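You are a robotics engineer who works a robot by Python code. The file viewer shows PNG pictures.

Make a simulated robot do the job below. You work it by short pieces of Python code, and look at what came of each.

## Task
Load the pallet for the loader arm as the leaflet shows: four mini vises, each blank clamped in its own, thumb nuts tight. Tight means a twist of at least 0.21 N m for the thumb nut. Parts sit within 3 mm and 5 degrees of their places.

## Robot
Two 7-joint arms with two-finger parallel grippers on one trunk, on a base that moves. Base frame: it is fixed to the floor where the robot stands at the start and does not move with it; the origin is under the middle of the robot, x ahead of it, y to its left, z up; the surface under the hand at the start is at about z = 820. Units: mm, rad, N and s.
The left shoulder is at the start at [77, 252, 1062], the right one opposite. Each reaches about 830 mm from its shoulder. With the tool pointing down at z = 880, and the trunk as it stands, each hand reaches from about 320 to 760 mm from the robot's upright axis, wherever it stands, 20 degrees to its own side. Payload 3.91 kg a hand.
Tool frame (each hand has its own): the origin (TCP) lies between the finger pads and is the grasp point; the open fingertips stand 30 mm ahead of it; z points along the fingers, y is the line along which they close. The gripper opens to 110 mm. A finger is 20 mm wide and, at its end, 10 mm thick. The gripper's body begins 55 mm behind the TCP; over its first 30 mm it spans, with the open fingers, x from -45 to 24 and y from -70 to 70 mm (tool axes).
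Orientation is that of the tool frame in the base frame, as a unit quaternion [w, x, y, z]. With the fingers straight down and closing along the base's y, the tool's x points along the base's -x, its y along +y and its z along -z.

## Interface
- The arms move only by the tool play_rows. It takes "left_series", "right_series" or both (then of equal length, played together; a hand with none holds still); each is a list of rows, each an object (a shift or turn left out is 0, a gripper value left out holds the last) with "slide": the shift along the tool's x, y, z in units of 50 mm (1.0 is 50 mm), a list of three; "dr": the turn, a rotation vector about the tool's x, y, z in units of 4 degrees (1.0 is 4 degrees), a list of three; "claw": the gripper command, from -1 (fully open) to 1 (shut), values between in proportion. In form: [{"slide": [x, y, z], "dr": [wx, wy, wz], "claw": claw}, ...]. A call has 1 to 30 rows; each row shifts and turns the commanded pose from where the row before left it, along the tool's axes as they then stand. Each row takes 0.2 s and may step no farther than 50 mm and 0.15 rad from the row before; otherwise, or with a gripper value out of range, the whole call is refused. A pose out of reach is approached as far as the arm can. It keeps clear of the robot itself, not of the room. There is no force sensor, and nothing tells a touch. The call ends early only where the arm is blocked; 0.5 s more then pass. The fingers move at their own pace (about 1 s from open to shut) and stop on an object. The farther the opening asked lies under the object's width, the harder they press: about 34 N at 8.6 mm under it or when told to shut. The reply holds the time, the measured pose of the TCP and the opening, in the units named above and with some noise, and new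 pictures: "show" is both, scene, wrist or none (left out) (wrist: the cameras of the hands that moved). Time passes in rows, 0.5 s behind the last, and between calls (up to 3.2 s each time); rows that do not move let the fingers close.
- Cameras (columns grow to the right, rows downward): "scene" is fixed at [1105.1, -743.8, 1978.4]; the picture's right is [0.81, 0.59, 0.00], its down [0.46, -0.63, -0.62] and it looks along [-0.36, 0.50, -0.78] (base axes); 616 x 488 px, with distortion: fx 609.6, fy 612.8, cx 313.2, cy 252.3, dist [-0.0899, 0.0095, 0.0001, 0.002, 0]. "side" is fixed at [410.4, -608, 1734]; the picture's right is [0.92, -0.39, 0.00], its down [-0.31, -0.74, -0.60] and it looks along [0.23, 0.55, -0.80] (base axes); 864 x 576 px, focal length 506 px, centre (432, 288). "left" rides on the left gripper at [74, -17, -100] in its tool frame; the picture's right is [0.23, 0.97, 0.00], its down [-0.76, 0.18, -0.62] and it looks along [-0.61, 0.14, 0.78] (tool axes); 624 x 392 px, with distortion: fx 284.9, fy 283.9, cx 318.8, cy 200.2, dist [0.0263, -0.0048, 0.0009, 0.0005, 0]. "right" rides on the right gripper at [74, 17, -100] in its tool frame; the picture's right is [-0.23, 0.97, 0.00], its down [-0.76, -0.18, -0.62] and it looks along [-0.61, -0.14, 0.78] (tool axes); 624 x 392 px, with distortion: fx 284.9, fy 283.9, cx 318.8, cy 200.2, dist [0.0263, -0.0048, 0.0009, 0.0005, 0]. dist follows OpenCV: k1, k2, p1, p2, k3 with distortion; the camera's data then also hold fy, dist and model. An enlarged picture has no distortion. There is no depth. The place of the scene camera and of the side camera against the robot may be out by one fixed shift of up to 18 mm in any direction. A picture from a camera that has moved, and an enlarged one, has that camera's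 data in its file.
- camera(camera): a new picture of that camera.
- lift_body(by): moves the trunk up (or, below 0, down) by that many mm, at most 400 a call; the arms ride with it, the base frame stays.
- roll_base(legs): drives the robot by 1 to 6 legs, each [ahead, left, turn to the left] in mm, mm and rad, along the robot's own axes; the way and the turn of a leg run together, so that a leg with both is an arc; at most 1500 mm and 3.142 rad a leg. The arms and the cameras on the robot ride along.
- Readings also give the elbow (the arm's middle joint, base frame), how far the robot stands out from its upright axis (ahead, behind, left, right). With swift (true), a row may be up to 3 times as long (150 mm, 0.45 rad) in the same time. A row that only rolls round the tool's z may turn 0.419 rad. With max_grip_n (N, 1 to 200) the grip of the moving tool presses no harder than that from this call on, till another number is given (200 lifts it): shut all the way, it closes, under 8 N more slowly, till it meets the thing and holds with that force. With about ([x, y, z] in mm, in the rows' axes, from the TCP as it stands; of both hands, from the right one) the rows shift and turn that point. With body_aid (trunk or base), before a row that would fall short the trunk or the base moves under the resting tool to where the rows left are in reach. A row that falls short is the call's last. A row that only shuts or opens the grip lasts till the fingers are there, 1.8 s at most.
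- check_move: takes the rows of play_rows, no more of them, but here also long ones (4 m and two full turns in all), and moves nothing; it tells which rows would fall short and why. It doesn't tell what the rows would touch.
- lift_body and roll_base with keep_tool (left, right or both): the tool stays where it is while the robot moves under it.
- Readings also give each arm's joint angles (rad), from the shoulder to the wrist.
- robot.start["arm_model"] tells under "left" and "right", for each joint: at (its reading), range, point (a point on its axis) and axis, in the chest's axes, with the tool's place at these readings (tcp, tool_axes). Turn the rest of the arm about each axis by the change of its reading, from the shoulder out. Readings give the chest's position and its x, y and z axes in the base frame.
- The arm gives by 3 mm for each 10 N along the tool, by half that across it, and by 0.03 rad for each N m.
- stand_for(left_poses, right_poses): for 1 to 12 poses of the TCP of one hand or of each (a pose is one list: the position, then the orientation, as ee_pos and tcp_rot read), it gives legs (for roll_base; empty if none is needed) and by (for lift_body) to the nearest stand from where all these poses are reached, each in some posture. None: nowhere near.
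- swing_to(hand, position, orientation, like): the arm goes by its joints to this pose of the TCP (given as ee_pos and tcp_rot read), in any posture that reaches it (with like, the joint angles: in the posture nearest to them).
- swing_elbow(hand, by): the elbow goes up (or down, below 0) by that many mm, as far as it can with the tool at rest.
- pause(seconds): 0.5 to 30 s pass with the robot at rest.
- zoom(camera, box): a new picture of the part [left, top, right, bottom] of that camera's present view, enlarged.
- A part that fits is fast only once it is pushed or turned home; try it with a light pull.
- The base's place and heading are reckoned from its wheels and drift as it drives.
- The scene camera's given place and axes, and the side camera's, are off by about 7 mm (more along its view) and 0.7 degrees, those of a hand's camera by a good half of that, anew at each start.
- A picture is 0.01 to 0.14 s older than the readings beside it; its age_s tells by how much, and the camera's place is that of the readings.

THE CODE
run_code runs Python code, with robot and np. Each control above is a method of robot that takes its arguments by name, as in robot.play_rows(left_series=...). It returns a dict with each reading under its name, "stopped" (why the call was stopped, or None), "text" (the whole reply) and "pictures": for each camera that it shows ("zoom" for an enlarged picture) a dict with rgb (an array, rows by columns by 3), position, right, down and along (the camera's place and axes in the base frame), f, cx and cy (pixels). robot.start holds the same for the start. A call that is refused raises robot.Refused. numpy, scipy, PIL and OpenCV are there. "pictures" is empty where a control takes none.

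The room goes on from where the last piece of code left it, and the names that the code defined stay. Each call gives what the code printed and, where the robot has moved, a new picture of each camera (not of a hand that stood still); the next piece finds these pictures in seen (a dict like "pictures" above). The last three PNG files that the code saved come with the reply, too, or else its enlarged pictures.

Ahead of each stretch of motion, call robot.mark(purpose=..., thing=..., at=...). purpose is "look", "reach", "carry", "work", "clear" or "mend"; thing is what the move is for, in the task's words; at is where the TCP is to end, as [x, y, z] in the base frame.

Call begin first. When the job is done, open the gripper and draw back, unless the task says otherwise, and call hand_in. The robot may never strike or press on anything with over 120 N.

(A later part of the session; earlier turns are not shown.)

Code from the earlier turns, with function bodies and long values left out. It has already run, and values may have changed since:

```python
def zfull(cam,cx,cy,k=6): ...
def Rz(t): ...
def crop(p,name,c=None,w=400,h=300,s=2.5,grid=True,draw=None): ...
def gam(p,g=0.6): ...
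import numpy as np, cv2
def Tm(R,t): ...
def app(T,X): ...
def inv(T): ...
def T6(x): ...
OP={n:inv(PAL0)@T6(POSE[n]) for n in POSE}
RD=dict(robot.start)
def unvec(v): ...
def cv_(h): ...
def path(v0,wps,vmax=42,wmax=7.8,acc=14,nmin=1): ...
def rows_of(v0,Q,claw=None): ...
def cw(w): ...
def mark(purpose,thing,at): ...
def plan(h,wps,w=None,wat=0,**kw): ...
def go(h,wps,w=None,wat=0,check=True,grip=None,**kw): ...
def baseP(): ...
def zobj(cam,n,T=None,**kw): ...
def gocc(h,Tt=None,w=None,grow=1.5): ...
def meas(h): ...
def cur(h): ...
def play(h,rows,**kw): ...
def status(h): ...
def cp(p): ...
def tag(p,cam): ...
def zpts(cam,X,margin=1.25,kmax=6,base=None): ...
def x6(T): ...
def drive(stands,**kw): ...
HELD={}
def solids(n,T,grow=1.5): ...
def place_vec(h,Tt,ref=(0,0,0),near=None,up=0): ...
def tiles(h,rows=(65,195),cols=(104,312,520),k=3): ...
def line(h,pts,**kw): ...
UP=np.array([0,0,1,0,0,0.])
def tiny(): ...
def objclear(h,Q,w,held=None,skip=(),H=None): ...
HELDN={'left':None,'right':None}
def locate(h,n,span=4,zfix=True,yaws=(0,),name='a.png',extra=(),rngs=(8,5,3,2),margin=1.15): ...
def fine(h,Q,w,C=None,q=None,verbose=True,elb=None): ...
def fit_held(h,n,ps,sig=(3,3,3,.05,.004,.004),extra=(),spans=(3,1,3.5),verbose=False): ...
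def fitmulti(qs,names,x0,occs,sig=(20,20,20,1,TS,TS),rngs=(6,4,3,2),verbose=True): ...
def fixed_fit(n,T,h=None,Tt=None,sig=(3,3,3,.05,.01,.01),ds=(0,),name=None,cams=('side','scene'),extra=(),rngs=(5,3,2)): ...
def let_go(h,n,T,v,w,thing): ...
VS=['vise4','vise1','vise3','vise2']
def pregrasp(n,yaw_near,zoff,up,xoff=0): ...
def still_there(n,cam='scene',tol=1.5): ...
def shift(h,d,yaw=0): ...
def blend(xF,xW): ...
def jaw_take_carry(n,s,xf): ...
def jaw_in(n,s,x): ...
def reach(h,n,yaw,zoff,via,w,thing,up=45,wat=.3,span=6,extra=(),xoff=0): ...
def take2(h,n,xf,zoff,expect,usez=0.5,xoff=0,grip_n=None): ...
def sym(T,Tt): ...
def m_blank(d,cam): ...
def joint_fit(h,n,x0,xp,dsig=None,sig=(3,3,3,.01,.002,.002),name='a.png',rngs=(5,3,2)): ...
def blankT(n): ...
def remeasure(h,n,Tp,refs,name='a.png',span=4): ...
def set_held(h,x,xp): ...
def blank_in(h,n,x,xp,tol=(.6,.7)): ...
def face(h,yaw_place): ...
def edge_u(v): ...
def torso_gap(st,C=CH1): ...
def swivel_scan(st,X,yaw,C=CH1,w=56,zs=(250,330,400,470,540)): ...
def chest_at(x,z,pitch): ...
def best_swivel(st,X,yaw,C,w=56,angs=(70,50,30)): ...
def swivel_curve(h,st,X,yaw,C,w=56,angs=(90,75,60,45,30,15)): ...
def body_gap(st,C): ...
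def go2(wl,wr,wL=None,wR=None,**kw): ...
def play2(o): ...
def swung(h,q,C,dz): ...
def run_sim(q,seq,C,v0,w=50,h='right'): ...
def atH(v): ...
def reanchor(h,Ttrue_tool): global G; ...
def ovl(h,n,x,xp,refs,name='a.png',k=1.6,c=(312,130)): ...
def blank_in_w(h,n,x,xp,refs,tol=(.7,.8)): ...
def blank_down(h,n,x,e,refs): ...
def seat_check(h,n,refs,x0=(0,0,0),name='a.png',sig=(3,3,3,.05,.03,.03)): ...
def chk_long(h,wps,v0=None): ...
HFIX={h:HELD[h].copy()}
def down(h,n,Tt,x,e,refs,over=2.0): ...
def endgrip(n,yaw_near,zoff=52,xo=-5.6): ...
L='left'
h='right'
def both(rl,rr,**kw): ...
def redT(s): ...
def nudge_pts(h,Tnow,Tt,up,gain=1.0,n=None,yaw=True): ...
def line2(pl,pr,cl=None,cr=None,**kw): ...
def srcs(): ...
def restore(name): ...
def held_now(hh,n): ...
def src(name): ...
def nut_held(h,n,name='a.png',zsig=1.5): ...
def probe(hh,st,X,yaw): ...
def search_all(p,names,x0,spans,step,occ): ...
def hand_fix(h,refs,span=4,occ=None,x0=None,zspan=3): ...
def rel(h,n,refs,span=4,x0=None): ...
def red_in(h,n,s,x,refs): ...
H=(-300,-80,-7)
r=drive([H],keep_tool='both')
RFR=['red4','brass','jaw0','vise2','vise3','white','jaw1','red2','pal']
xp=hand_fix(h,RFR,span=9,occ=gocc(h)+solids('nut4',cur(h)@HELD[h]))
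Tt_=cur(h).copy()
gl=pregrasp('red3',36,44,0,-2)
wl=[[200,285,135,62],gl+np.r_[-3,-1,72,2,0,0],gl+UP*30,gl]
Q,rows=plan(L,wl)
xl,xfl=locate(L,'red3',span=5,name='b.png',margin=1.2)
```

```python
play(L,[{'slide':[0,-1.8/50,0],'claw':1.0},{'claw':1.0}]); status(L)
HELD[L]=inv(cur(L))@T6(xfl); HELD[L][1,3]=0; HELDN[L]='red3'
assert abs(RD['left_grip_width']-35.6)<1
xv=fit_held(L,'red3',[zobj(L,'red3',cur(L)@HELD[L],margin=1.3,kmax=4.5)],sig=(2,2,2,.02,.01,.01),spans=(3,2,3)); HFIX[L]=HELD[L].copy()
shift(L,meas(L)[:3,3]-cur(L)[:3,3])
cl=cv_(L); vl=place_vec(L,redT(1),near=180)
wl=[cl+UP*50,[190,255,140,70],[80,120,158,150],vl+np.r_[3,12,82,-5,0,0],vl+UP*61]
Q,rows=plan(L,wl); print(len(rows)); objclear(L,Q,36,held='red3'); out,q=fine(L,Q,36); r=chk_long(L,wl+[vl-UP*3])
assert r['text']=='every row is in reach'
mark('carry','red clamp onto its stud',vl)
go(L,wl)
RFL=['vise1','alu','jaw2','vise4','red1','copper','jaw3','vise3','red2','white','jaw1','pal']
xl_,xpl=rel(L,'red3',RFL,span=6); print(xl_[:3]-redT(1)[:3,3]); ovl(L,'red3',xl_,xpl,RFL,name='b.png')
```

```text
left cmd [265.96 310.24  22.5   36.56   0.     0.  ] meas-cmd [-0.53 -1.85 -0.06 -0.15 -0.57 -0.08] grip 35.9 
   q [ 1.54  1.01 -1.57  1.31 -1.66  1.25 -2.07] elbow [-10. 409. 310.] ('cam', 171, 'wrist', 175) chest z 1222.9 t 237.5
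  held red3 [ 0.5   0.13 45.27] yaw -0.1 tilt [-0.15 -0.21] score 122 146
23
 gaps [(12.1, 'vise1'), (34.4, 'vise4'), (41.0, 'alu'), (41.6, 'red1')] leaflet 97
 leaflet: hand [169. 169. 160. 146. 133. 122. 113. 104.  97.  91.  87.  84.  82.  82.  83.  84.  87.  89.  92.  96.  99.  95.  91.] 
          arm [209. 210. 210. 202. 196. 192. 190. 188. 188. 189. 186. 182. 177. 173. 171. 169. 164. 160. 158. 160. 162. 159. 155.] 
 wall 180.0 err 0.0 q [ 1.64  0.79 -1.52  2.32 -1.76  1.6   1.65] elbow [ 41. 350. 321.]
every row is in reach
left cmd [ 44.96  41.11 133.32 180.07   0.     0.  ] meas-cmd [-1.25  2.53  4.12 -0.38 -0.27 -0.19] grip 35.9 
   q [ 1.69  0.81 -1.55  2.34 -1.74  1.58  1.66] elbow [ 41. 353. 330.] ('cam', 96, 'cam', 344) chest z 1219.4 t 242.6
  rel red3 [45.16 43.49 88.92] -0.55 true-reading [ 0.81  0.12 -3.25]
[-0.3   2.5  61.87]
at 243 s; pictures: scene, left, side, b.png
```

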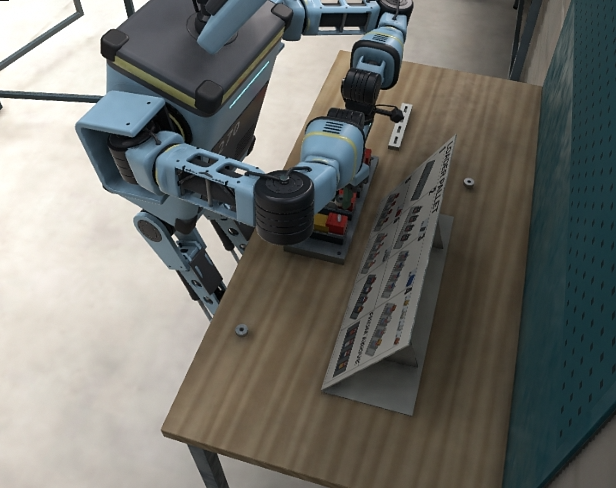

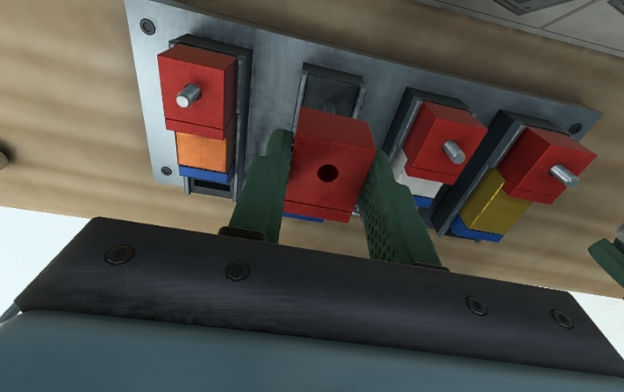

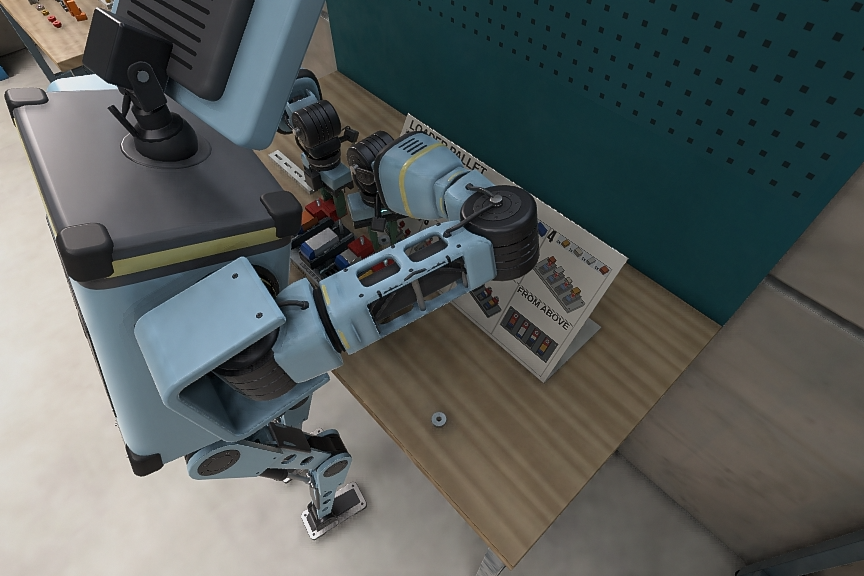

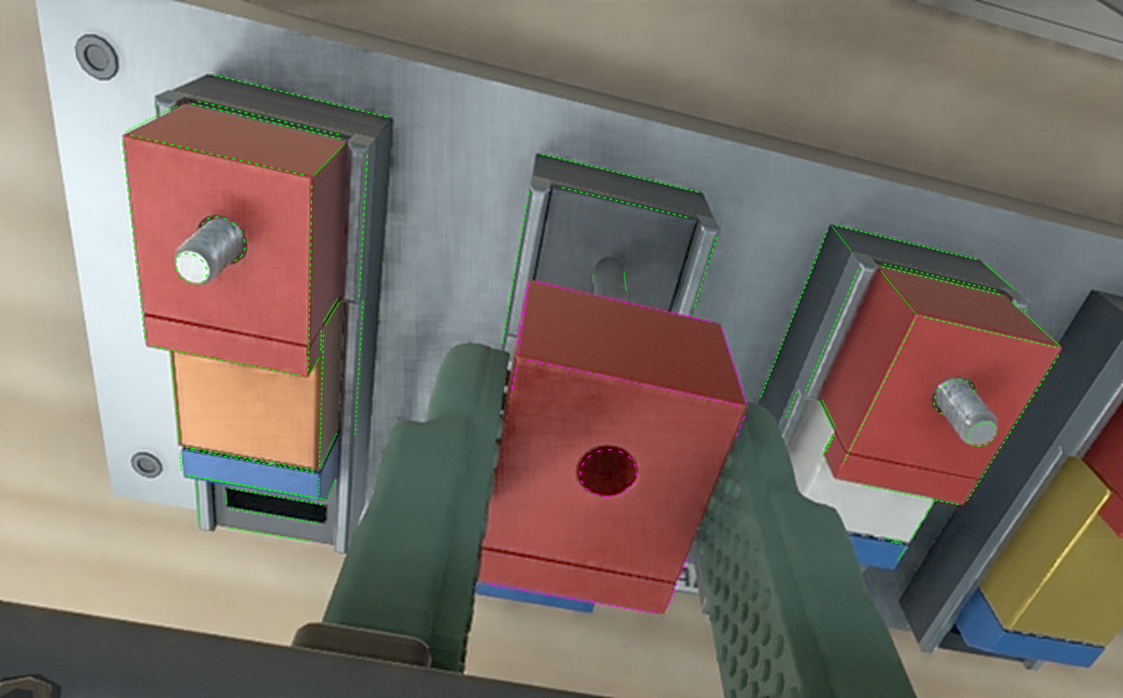

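```python
TR={'left':np.array([.8,.1,-3.0]),'right':np.zeros(3)}   # true minus reading, near the pallet
def hand_fix(h,refs,span=4,occ=None,x0=None,zspan=3):
    occ=gocc(h) if occ is None else occ; s0=np.zeros(6); s0[:3]=cur(h)[:3,3]-meas(h)[:3,3]-TR[h] if x0 is None else x0
    s0[:3]=search_all(cp(tag(zfull(h,312,130,1.3),h)),refs,s0,(span,span,zspan),0.7,occ)
    return fitmulti([cp(p) for p in tiles(h)],refs,s0,occ,sig=(20,20,20,1,.001,.001),rngs=(6,4,3,2),verbose=False)
vl,xl_,xpl=red_in(L,'red3',1,xl_,RFL); ovl(L,'red3',xl_,xpl,RFL,name='b.png')
```

```text
left cmd [ 44.96  41.11 125.72 180.6    0.     0.  ] meas-cmd [-1.05 -0.73 -0.88 -0.46 -0.27 -0.19] grip 35.9 
   q [ 1.67  0.79 -1.56  2.33 -1.78  1.57  1.67] elbow [ 44. 350. 320.] ('cam', 90, 'cam', 344) chest z 1219.4 t 243.6
  rel red3 [45.3  40.   78.36] -0.06 true-reading [ 0.73 -0.11 -1.22]
  error [-0.16 -0.99 51.31]
left cmd [ 45.05  41.7  119.42 180.6    0.     0.  ] meas-cmd [-2.19 -2.76  4.42 -0.58 -0.4  -0.28] grip 35.9 
   q [ 1.66  0.79 -1.56  2.33 -1.78  1.56  1.67] elbow [ 44. 350. 320.] ('cam', 90, 'cam', 344) chest z 1219.6 t 244.6
  rel red3 [45.98 39.07 76.43] -0.12 true-reading [ 2.56  0.39 -2.14]
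  on the tip [ 0.52 -1.92 49.38]
  slip red3 [0.28 0.07 0.45] [-0.53  0.56  0.53]
Traceback (most recent call last):
  File "code159", line 7, in <module>
    vl,xl_,xpl=red_in(L,'red3',1,xl_,RFL); ovl(L,'red3',xl_,xpl,RFL,name='b.png')
               ~~~~~~^^^^^^^^^^^^^^^^^^^^
  File "code152", line 13, in red_in
    if e[2]>47.2 or slip>1.6: raise Exception('did not go on')
                              ^^^^^^^^^^^^^^^^^^^^^^^^^^^^^^^^
Exception: did not go on
at 245 s; pictures: scene, left, side, 1439_zoom.png, 1440_zoom.png, 1442_zoom.png
```

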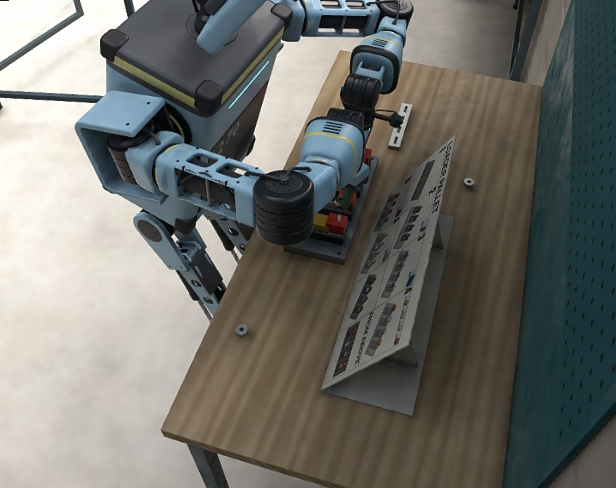

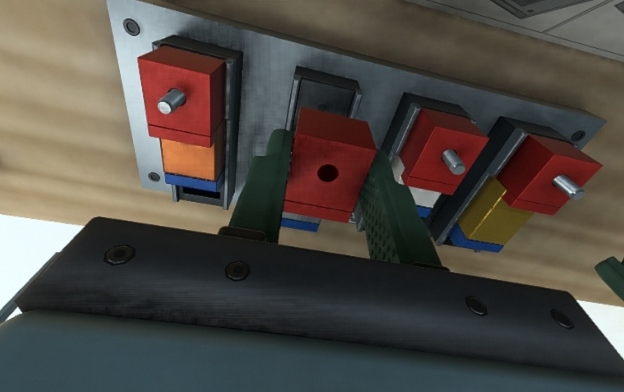

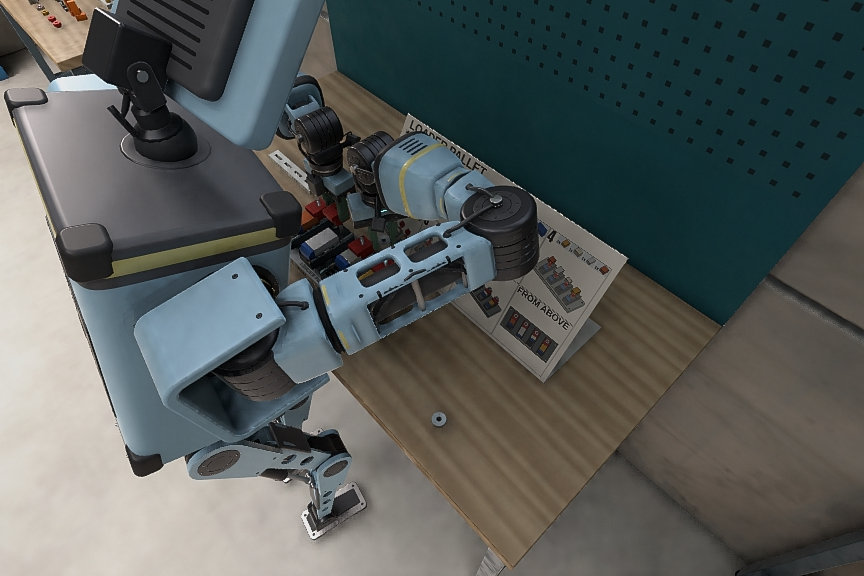

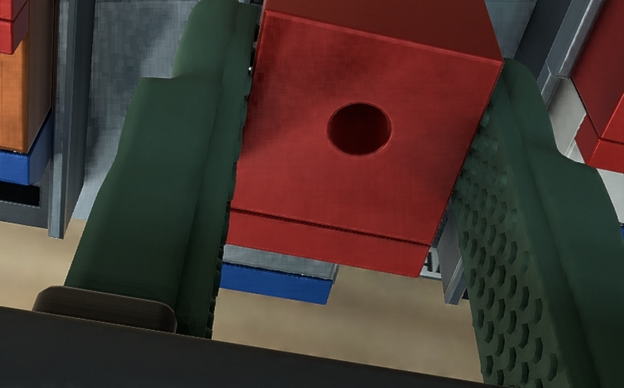

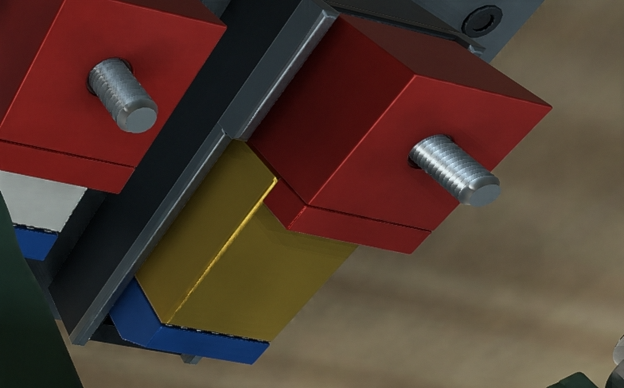

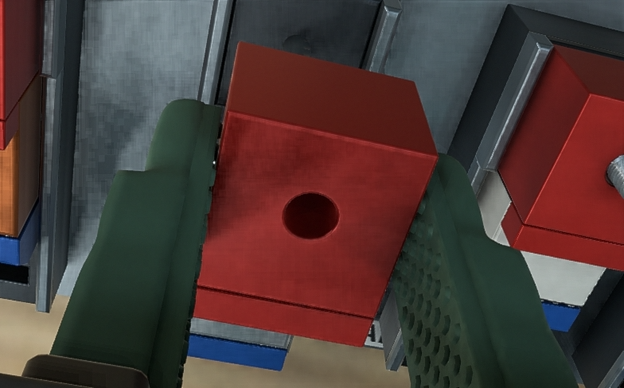

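```python
mark('mend','red clamp onto its stud',vl)
c=cv_(L); d=np.r_[-.3,1.2,0,0,0,0]
line(L,[c+UP*4+d*.3,c+UP*6+d])
x,xp=rel(L,'red3',RFL,span=2.5); e=x[:3]-redT(1)[:3,3]; print(e); held_now(L,'red3')
xs=fixed_fit('red3',T6(x),L,T6(x)@inv(HFIX[L]),sig=(3,3,.5,.01,.003,.003),name='c.png',cams=('side',)); print(xs[:3]-redT(1)[:3,3])
```

```text
left cmd [ 44.75  42.9  125.42 180.6    0.     0.  ] meas-cmd [-1.07 -1.7  -0.28 -0.46 -0.34  0.06] grip 35.9 
   q [ 1.66  0.8  -1.56  2.33 -1.77  1.57  1.67] elbow [ 42. 350. 325.] ('cam', 91, 'cam', 344) chest z 1219.4 t 245.3
  rel red3 [45.1  41.22 78.66] -0.06 true-reading [ 0.77  0.29 -1.21]
[-0.36  0.24 51.61]
  slip red3 [0.31 0.13 0.5 ] [-0.45  0.55  0.55]
  fixed red3 [44.63 41.33 78.69] [ 0.12 -0.04  0.  ] score 133 149
[-0.83  0.34 51.64]
at 245 s; pictures: scene, side, c.png
```

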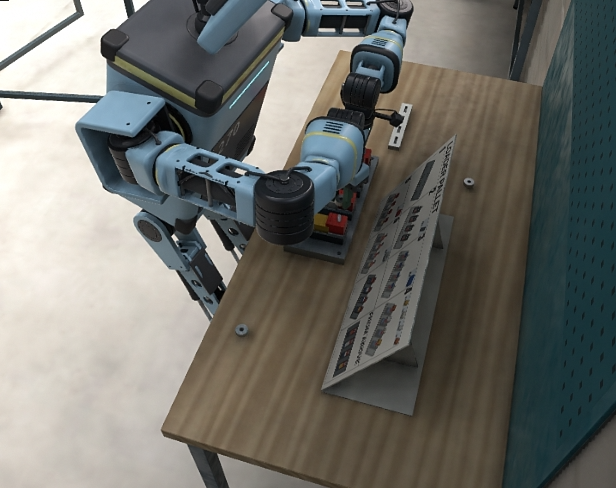

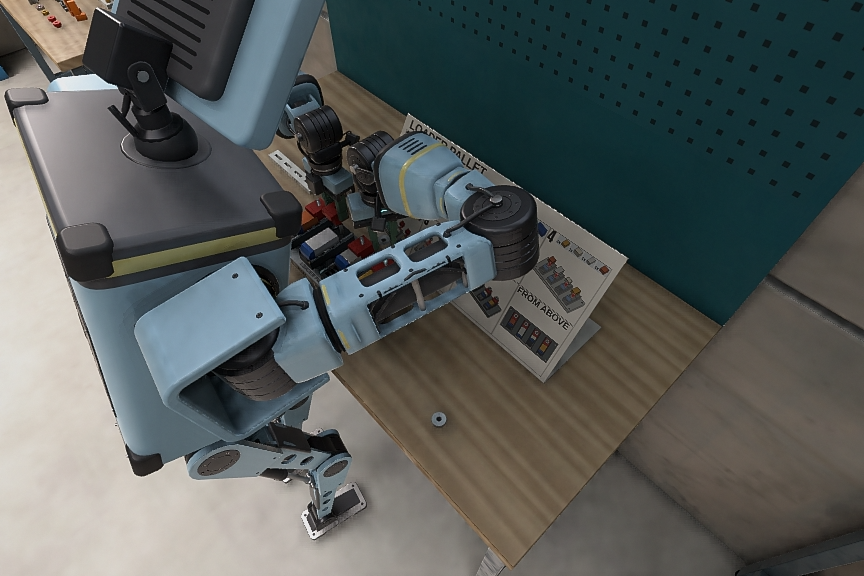

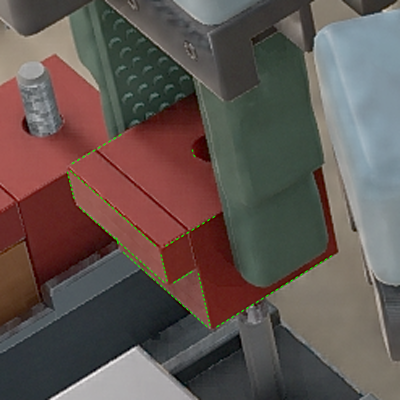

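```python
mark('carry','red clamp onto its stud',vl)
n='red3'; Tt=redT(1)
c=cv_(L); d=np.r_[.2,.5,0,0,0,0]; dz=e[2]-45
line(L,[c+d-UP*z*dz for z in(.15,.4,.7,1)])
x,xp=rel(L,n,RFL,span=2.5); e=x[:3]-Tt[:3,3]; print('  on the tip',e); _,xx=held_now(L,n)
if e[2]<47.2:
    c=cv_(L); d=np.r_[-e[:2]*.6,0,0,0,0]; z0=e[2]-1.3
    line(L,[c+d-UP*z for z in np.array([.1,.27,.48,.68,.82,.91,.97,1])*(z0+2.0)])
    x,xp=rel(L,n,RFL,span=2.5); e=x[:3]-Tt[:3,3]; print('  seat',e); held_now(L,n); vl=c+d-UP*(z0-.8)
ovl(L,n,x,xp,RFL,name='b.png')
```

```text
left cmd [ 44.95  43.4  118.81 180.6    0.     0.  ] meas-cmd [-0.6  -1.8   0.43 -0.46 -0.34  0.06] grip 35.9 
   q [ 1.65  0.8  -1.57  2.33 -1.79  1.56  1.66] elbow [ 43. 351. 315.] ('cam', 86, 'cam', 343) chest z 1219.4 t 246.4
  rel red3 [46.36 41.58 72.32] -0.08 true-reading [ 1.36  0.25 -1.65]
  on the tip [ 0.9   0.59 45.27]
  slip red3 [0.28 0.05 0.49] [-0.57  0.57  0.48]
left cmd [ 44.41  43.04  72.84 180.6    0.     0.  ] meas-cmd [-0.8  -0.86  3.1  -0.46 -0.25 -0.07] grip 35.9 
   q [ 1.56  0.79 -1.63  2.29 -1.92  1.51  1.65] elbow [ 39. 347. 294.] ('cam', 66, 'cam', 345) chest z 1219.5 t 248.1
  rel red3 [44.66 41.01 28.38] -0.07 true-reading [ 0.41 -0.98 -2.29]
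  seat [-0.8   0.02  1.33]
  slip red3 [ 0.24 -0.04  0.35] [-0.78  0.54  0.56]
at 248 s; pictures: scene, left, side, b.png
```

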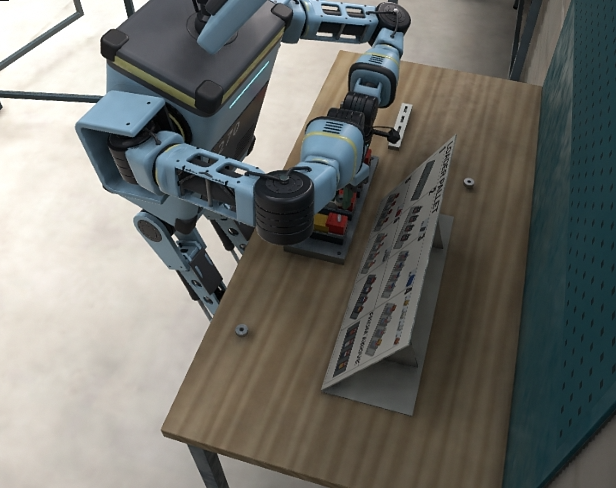

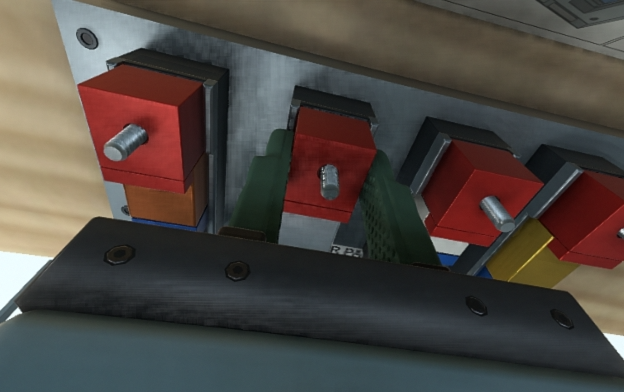

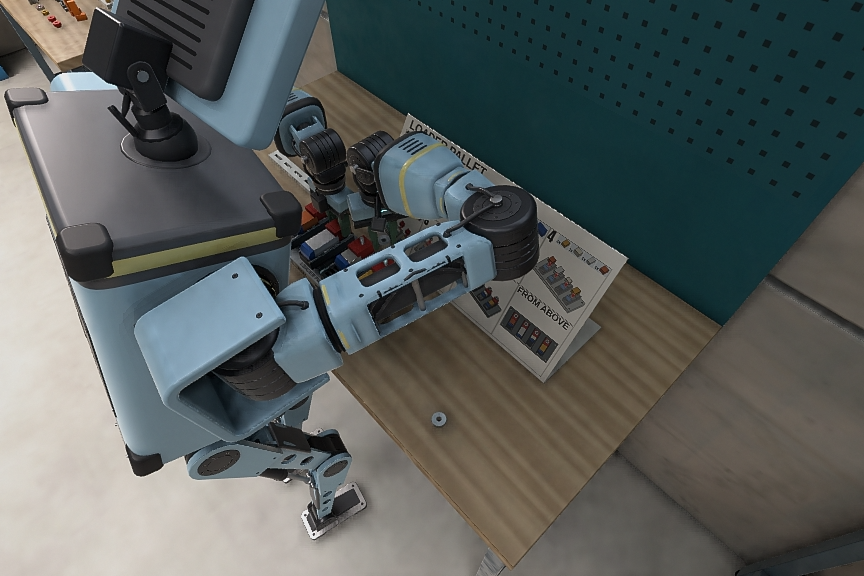

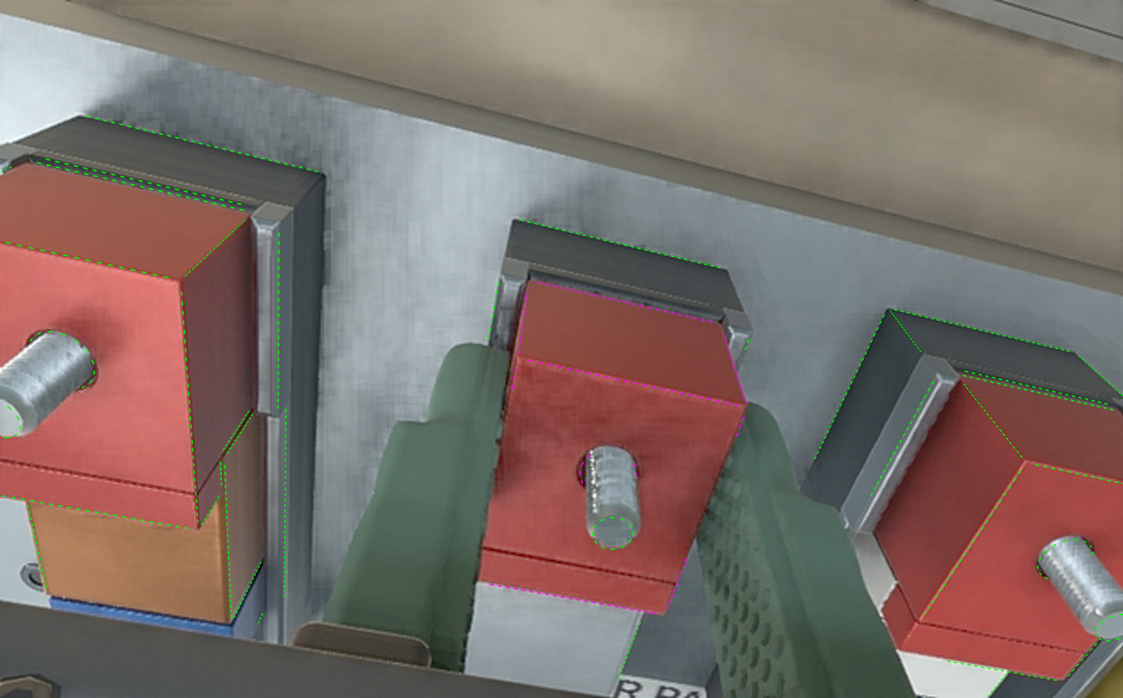

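```python
let_go(L,'red3',redT(1)@Tm(np.eye(3),[0,0,1.35]),vl,52,'red clamp')
xp=hand_fix(L,RFL+['red3'],2.5); Tt_=app(inv(T6(xp)),cur(L)[:3,3]); print('left true-reading',Tt_-meas(L)[:3,3]); shift(L,Tt_-cur(L)[:3,3])
def studP(s): return app(OP[VS[s]],[45,0,76.9])
RFR=['red4','brass','jaw0','vise2','vise3','white','jaw1','red2','pal']
nut_held(h,'nut4',name=None)
x,xp=rel(h,'nut4',RFR,span=3); shift(h,x[:3]-(cur(h)@HELD[h])[:3,3])
print(still_there('nut3'))
cl=cv_(L); cr=cv_(h)
gn=np.r_[OP['nut3'][:2,3]+[0,4],11.5,225,0,0]
wl=[cl+UP*62,[110,120,150,195],[270,175,125,220],gn+UP*62]
vr=cr.copy(); vr[3]=76; vr[:3]+=studP(3)+[0,0,4.5+10]-(unvec(vr)@HELD[h])[:3,3]; print(vr)
o=go2(wl,[vr+UP*15,vr]); Ql=o['left'][0]; o['left']=(Ql,rows_of(cl,Ql,[cw(46) if i>4 else None for i in range(len(Ql))])); print(len(Ql))
objclear(L,Ql,52); out,q=fine(L,Ql,52); out,q=fine(h,o['right'][0],25)
print(robot.check_move(left_series=o['left'][1][:30],right_series=o['right'][1][:30])['text'])
tiny()
```

```text
released red3 51.9
left true-reading [ 0.9   1.16 -2.47]
  fit [  46.54 -123.37  125.34] [135.08  -0.04   0.06]  | [(55, 0.38)]
  nut in hand [-0.94 -0.11 29.61]
  rel nut4 [  46.34 -123.93  125.23] 134.84 true-reading [-0.13 -0.48 -0.31]
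  there? nut3 [ 0.11 -0.12] 92 106
True
[  44.53 -123.23  121.01   76.      0.      0.  ]
13
 gaps [(8.1, 'red3'), (10.9, 'alu'), (18.3, 'vise1'), (21.2, 'red2')] leaflet 59
 leaflet: hand [69. 82. 90. 84. 66. 58. 61. 59. 67. 81. 91. 97. 98.] 
          arm [132. 146. 153. 143. 140. 134. 128. 118. 102.  92.  87.  88.  89.] 
 wall 99.0 err 0.0 q [ 1.64  0.68 -1.5   1.14 -1.71  1.43  1.38] elbow [ 58. 317. 311.]
 leaflet: hand [102. 102. 102. 101. 101. 101. 100.  98.  96.  92.  89.  87.  86.] 
          arm [165. 165. 165. 164. 164. 163. 163. 161. 158. 155. 152. 150. 149.] 
 wall 384.0 err 0.0 q [ 1.95  0.23 -1.84  1.97 -1.59  1.31 -2.86] elbow [  25. -421.  392.]
every row is in reach
at 249 s; pictures: scene, left, side, z.png
```

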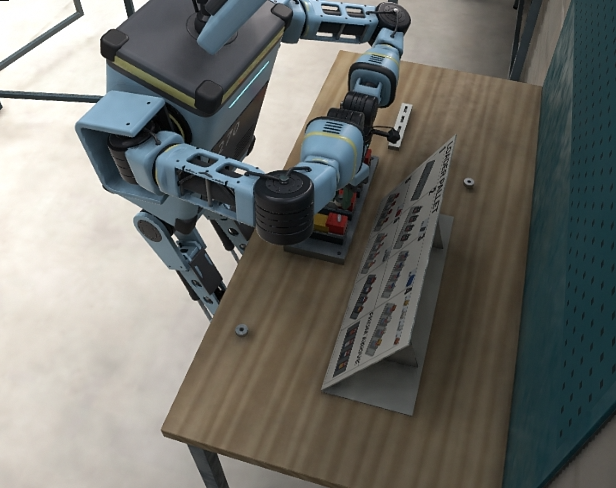

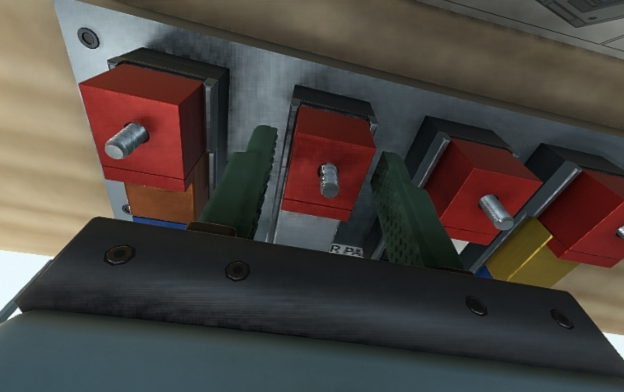

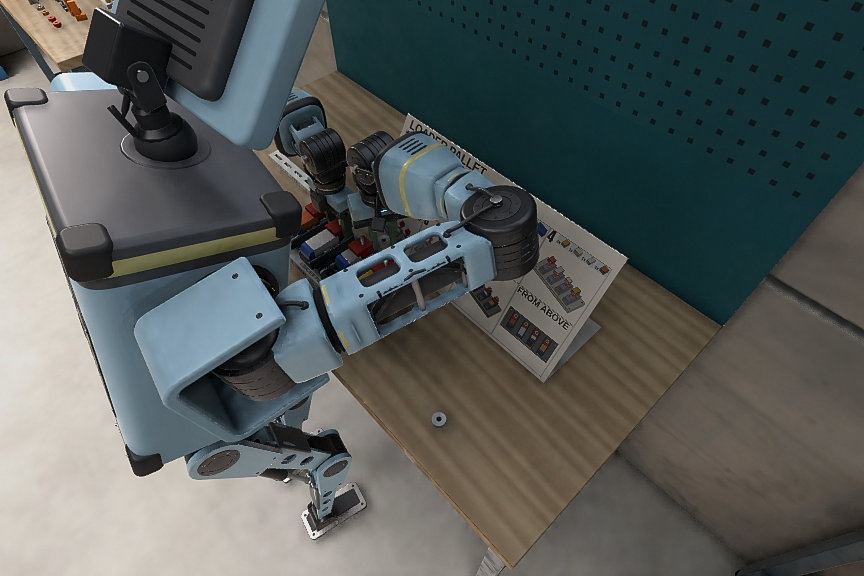

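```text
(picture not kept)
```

```python
mark('reach','thumb nut',gn)
play2(o)
xl,xfl=locate(L,'nut3',span=10,name='b.png',margin=2.0)
x,xp=rel(h,'nut4',RFR,span=3); print(x[:3]-studP(3)-[0,0,4.5]); ovl(h,'nut4',x,xp,RFR,name='a.png',k=3,c=(312,140))
xs=fixed_fit('nut4',T6(x),h,T6(x)@inv(HFIX[h]),sig=(3,3,.5,1e-4,.003,.003),name='c.png',cams=('scene',)); print(xs[:3]-studP(3)-[0,0,4.5])
```

```text
left cmd [326.94 172.77  73.5  225.     0.     0.  ] meas-cmd [ 0.8  -1.05  1.34 -0.47 -0.58 -0.01] grip 45.7 
   q [ 1.63  0.68 -1.48  1.15 -1.71  1.43  1.37] elbow [ 61. 320. 309.] ('wrist', 71, 'cam', 98) chest z 1219.8 t 251.9
right cmd [  44.53 -123.23  121.01   76.      0.      0.  ] meas-cmd [ 0.91 -0.84  0.64 -0.54  0.05 -0.1 ] grip 24.9 
   q [ 1.95  0.23 -1.84  1.97 -1.6   1.31 -2.85] elbow [  27. -422.  394.] ('finger', 89, 'fore', 380) chest z 1219.8 t 251.9
  fit [325.36 170.82 -17.93] [-19.92   0.02   0.01]  | [(102, 0.21)]
  locate nut3 z fixed [-1.58  2.04  0.  ] 0.0  z free [-1.58  2.06  0.04]
  rel nut4 [  45.57 -123.29   91.61] 145.67 true-reading [-0.16 -0.1  -0.43]
[ 0.71 -0.94 10.21]
Traceback (most recent call last):
  File "code163", line 6, in <module>
    xs=fixed_fit('nut4',T6(x),h,T6(x)@inv(HFIX[h]),sig=(3,3,.5,1e-4,.003,.003),name='c.png',cams=('scene',)); print(xs[:3]-studP(3)-[0,0,4.5])
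  File "code63", line 8, in fixed_fit
    x,s=mfit(qs,n,x6(T),occ,sig,ds=ds,rngs=rngs,ref=REF.get(n[:3],(0,0,23))); print('  fixed',n,x[:3],np.degrees(x[3:]),'score',round(s[0]),s[1])
        ~~~~^^^^^^^^^^^^^^^^^^^^^^^^^^^^^^^^^^^^^^^^^^^^^^^^^^^^^^^^^^^^^^^^
  File "code59", line 9, in mfit
    r=app(T6(x0),ref)-qs[0]['position']; r/=np.linalg.norm(r); out=[]
                      ~~^^^
IndexError: list index out of range
at 252 s; pictures: scene, right, left, side, b.png, a.png
```

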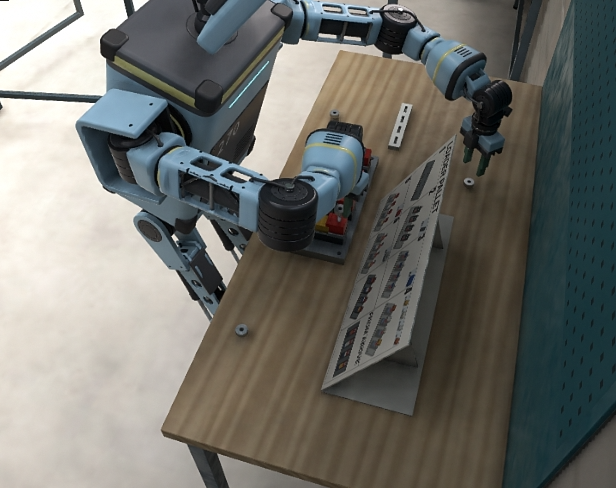

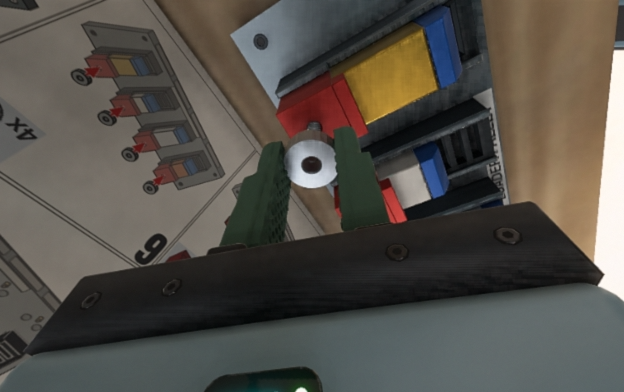

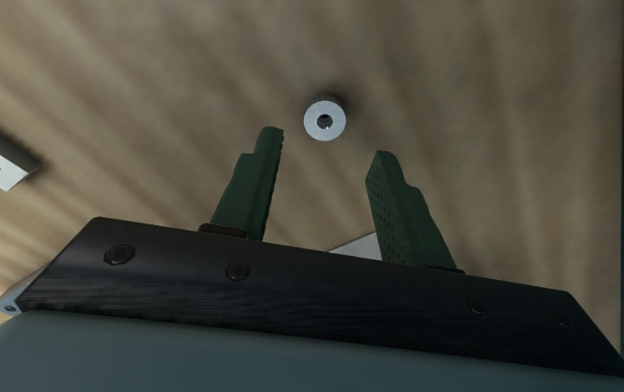

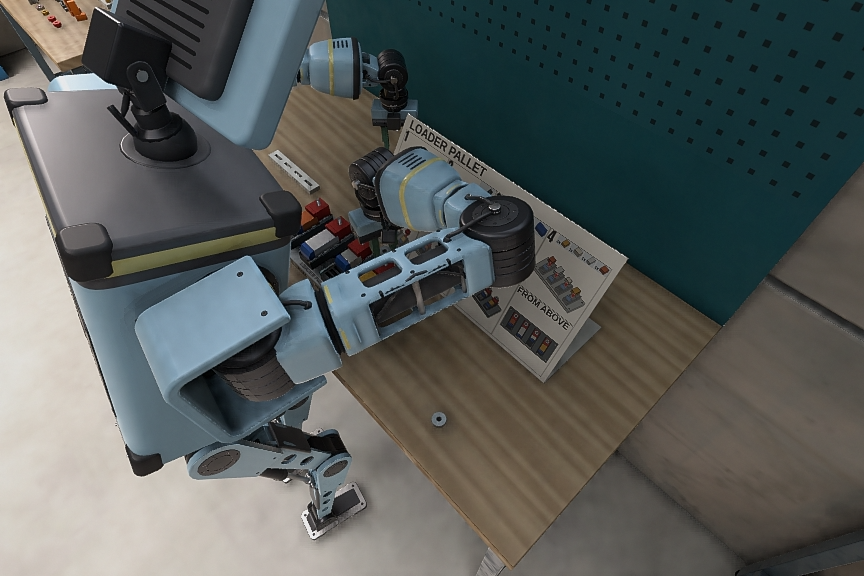

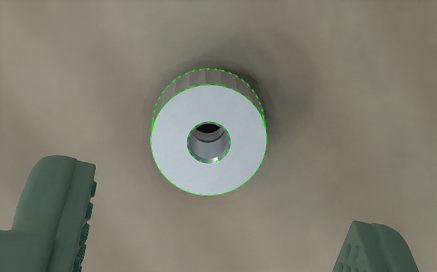

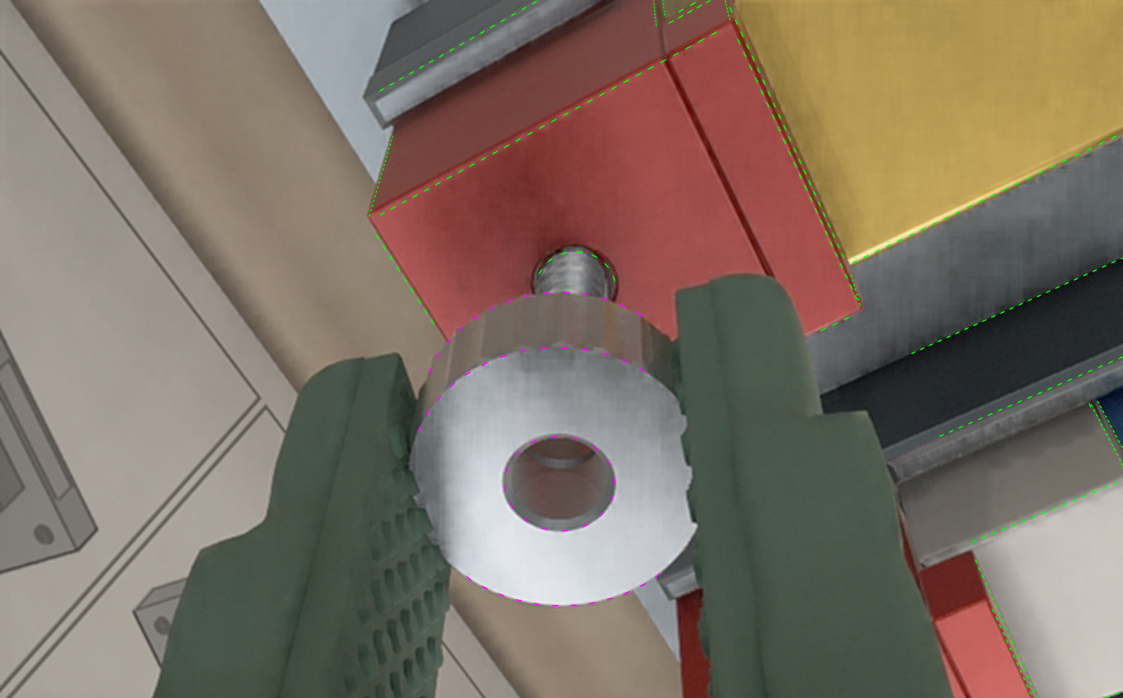

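```python
def nutT(s,z=81.4): return Tm(np.eye(3),np.r_[studP(s)[:2],z])
OP['nut3'][:2,3]=xfl[:2]; gn=np.r_[xfl[:2],11.3,225,0,0]
Ql=path(cv_(L),[gn+UP*25,gn],vmax=25,acc=11); pr=nudge_pts(h,T6(x),nutT(3),3.0,n=3,yaw=False); pr=pr+[pr[-1]]*(len(Ql)-3)
line2(list(Ql),pr)
xl,xfl=locate(L,'nut3',span=3,name='b.png',margin=1.6); print((inv(cur(L))@T6(xl))[:3,3],(inv(cur(L))@T6(xfl))[:3,3])
x,xp=rel(h,'nut4',RFR,span=2.5); e=x[:3]-nutT(3)[:3,3]; print(e)
p=zpts('scene',studP(3)+np.array([[-25,-25,-20],[25,25,30]]),margin=1.1); crop(gam(p),'c.png',c=(308,244),w=616,h=488,s=1.2,grid=False)
```

```text
left cmd [325.36 170.82  11.3  225.     0.     0.  ] meas-cmd [ 0.32 -1.87  1.44 -0.47 -0.58 -0.01] grip 45.7 
   q [ 1.53  0.63 -1.5   1.05 -1.74  1.32  1.33] elbow [ 56. 300. 282.] ('wrist', 72, 'cam', 100) chest z 1219.8 t 253.3
right cmd [  44.53 -123.23  114.01   76.      0.      0.  ] meas-cmd [-1.74  1.82  0.04 -0.54  0.    0.  ] grip 24.9 
   q [ 1.93  0.22 -1.85  1.97 -1.62  1.3  -2.84] elbow [  27. -422.  387.] ('finger', 87, 'fore', 380) chest z 1219.8 t 253.3
  fit [325.27 170.66 -18.53] [-19.92   0.03   0.01]  | [(97, 0.26)]
  locate nut3 z fixed [ 0.05  0.07 -0.  ] 0.0  z free [-0.1  -0.17 -0.56]
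[ 0.08 -0.01 29.27] [-0.19  0.05 29.83]
  rel nut4 [  43.85 -122.55   83.62] 145.56 true-reading [ 0.8  -2.04 -0.82]
[-1.01 -0.21  2.22]
at 253 s; pictures: scene, right, left, side, b.png, c.png
```

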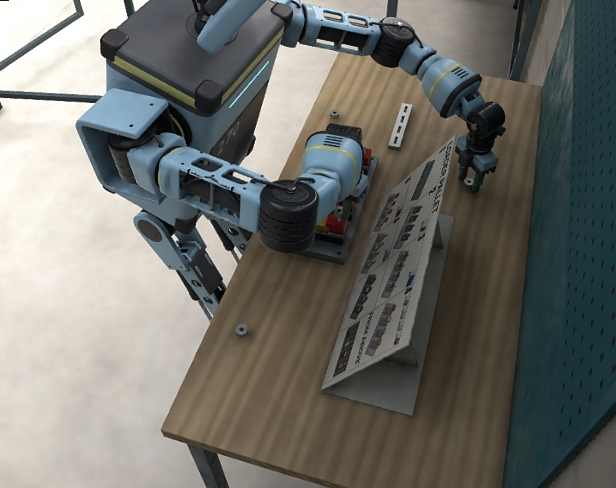

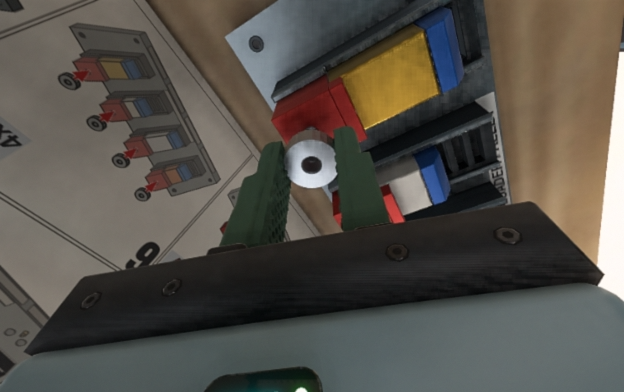

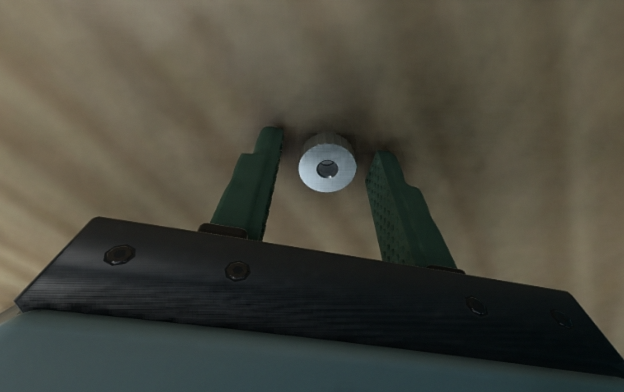

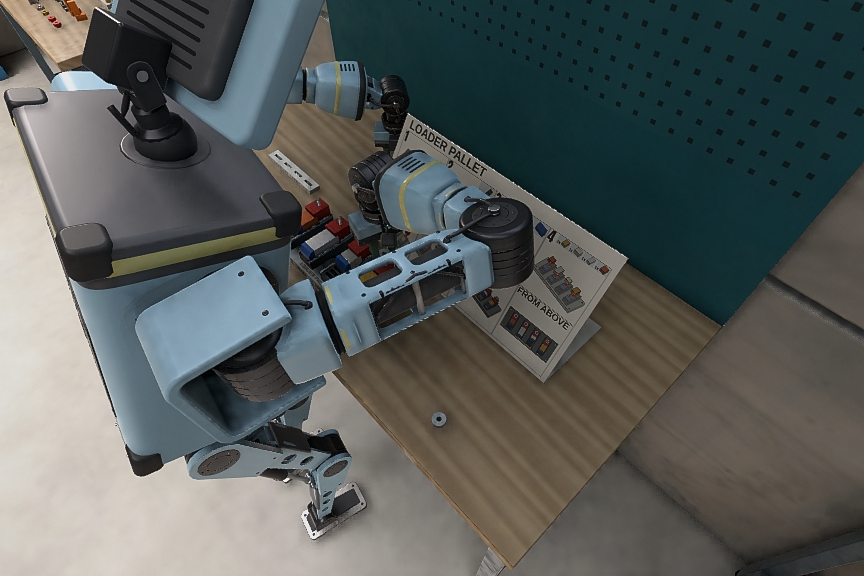

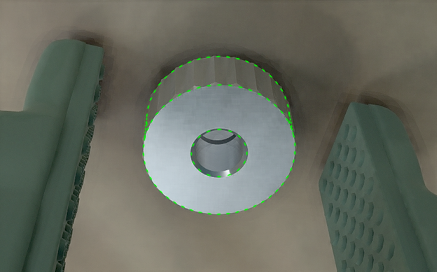

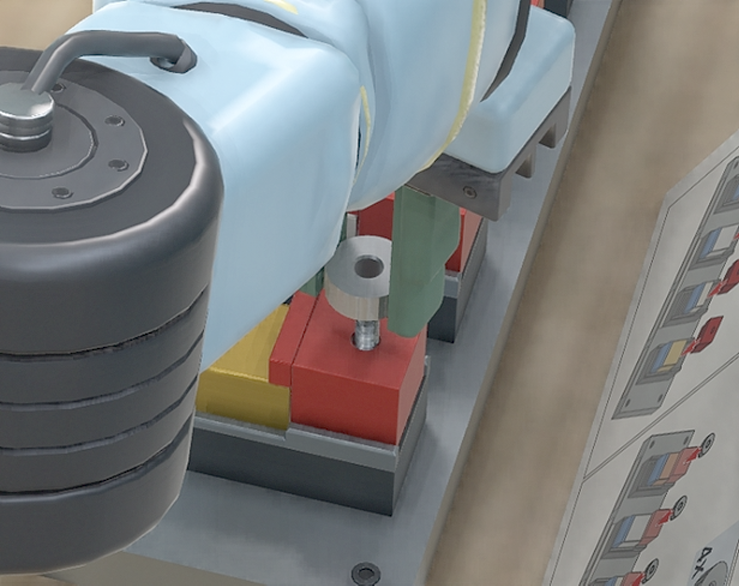

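```python
mark('carry','thumb nut onto its stud',np.r_[studP(3)[:2],107])
c=cv_(h); d=np.r_[.6,.1,0,0,0,0]; r0=meas(h)[:3,3]
cl=cv_(L)
line2([cl]*5,[c+d-UP*z for z in(.8,2.5,4.5,6.2,7.2)],cl=[1.0]*5)
print('moved by readings',meas(h)[:3,3]-r0)
HELD[L]=inv(cur(L))@T6(xfl); HELD[L][1,3]=0; HELDN[L]='nut3'; nut_held(L,'nut3',name=None)
nut_held(h,'nut4',name='a.png')
x,xp=rel(h,'nut4',RFR,span=2.5); e=x[:3]-nutT(3)[:3,3]; print(e)
p=zpts('scene',studP(3)+np.array([[-25,-25,-20],[25,25,30]]),margin=1.1); crop(gam(p),'c.png',c=(308,244),w=616,h=488,s=1.2,grid=False)
```

```text
left cmd [325.36 170.82  11.3  225.     0.     0.  ] meas-cmd [ 0.25 -2.06  1.34 -0.47 -0.36  0.04] grip 24.9 
   q [ 1.53  0.63 -1.5   1.05 -1.74  1.32  1.34] elbow [ 56. 300. 282.] ('wrist', 71, 'cam', 100) chest z 1219.8 t 254.3
right cmd [  45.13 -123.13  106.81   76.      0.      0.  ] meas-cmd [-0.62 -0.28 -1.06 -0.54 -0.1  -0.05] grip 24.9 
   q [ 1.92  0.22 -1.86  1.96 -1.63  1.29 -2.85] elbow [  27. -416.  383.] ('finger', 82, 'fore', 380) chest z 1219.8 t 254.3
moved by readings [ 1.72 -2.01 -8.3 ]
  fit [325.35 170.63 -18.17] [-19.92   0.18  -0.  ]  | [(53, 0.23)]
  nut in hand [-0.15  0.13 29.47]
  fit [  45.43 -122.29   77.26] [146.08   0.03   0.07]  | [(55, 0.5)]
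  nut in hand [-0.88 -0.09 29.54]
  rel nut4 [  45.61 -122.25   77.24] 145.96 true-reading [0.81 0.34 1.05]
[ 0.74  0.1  -4.16]
at 254 s; pictures: scene, right, left, side, a.png, c.png
```

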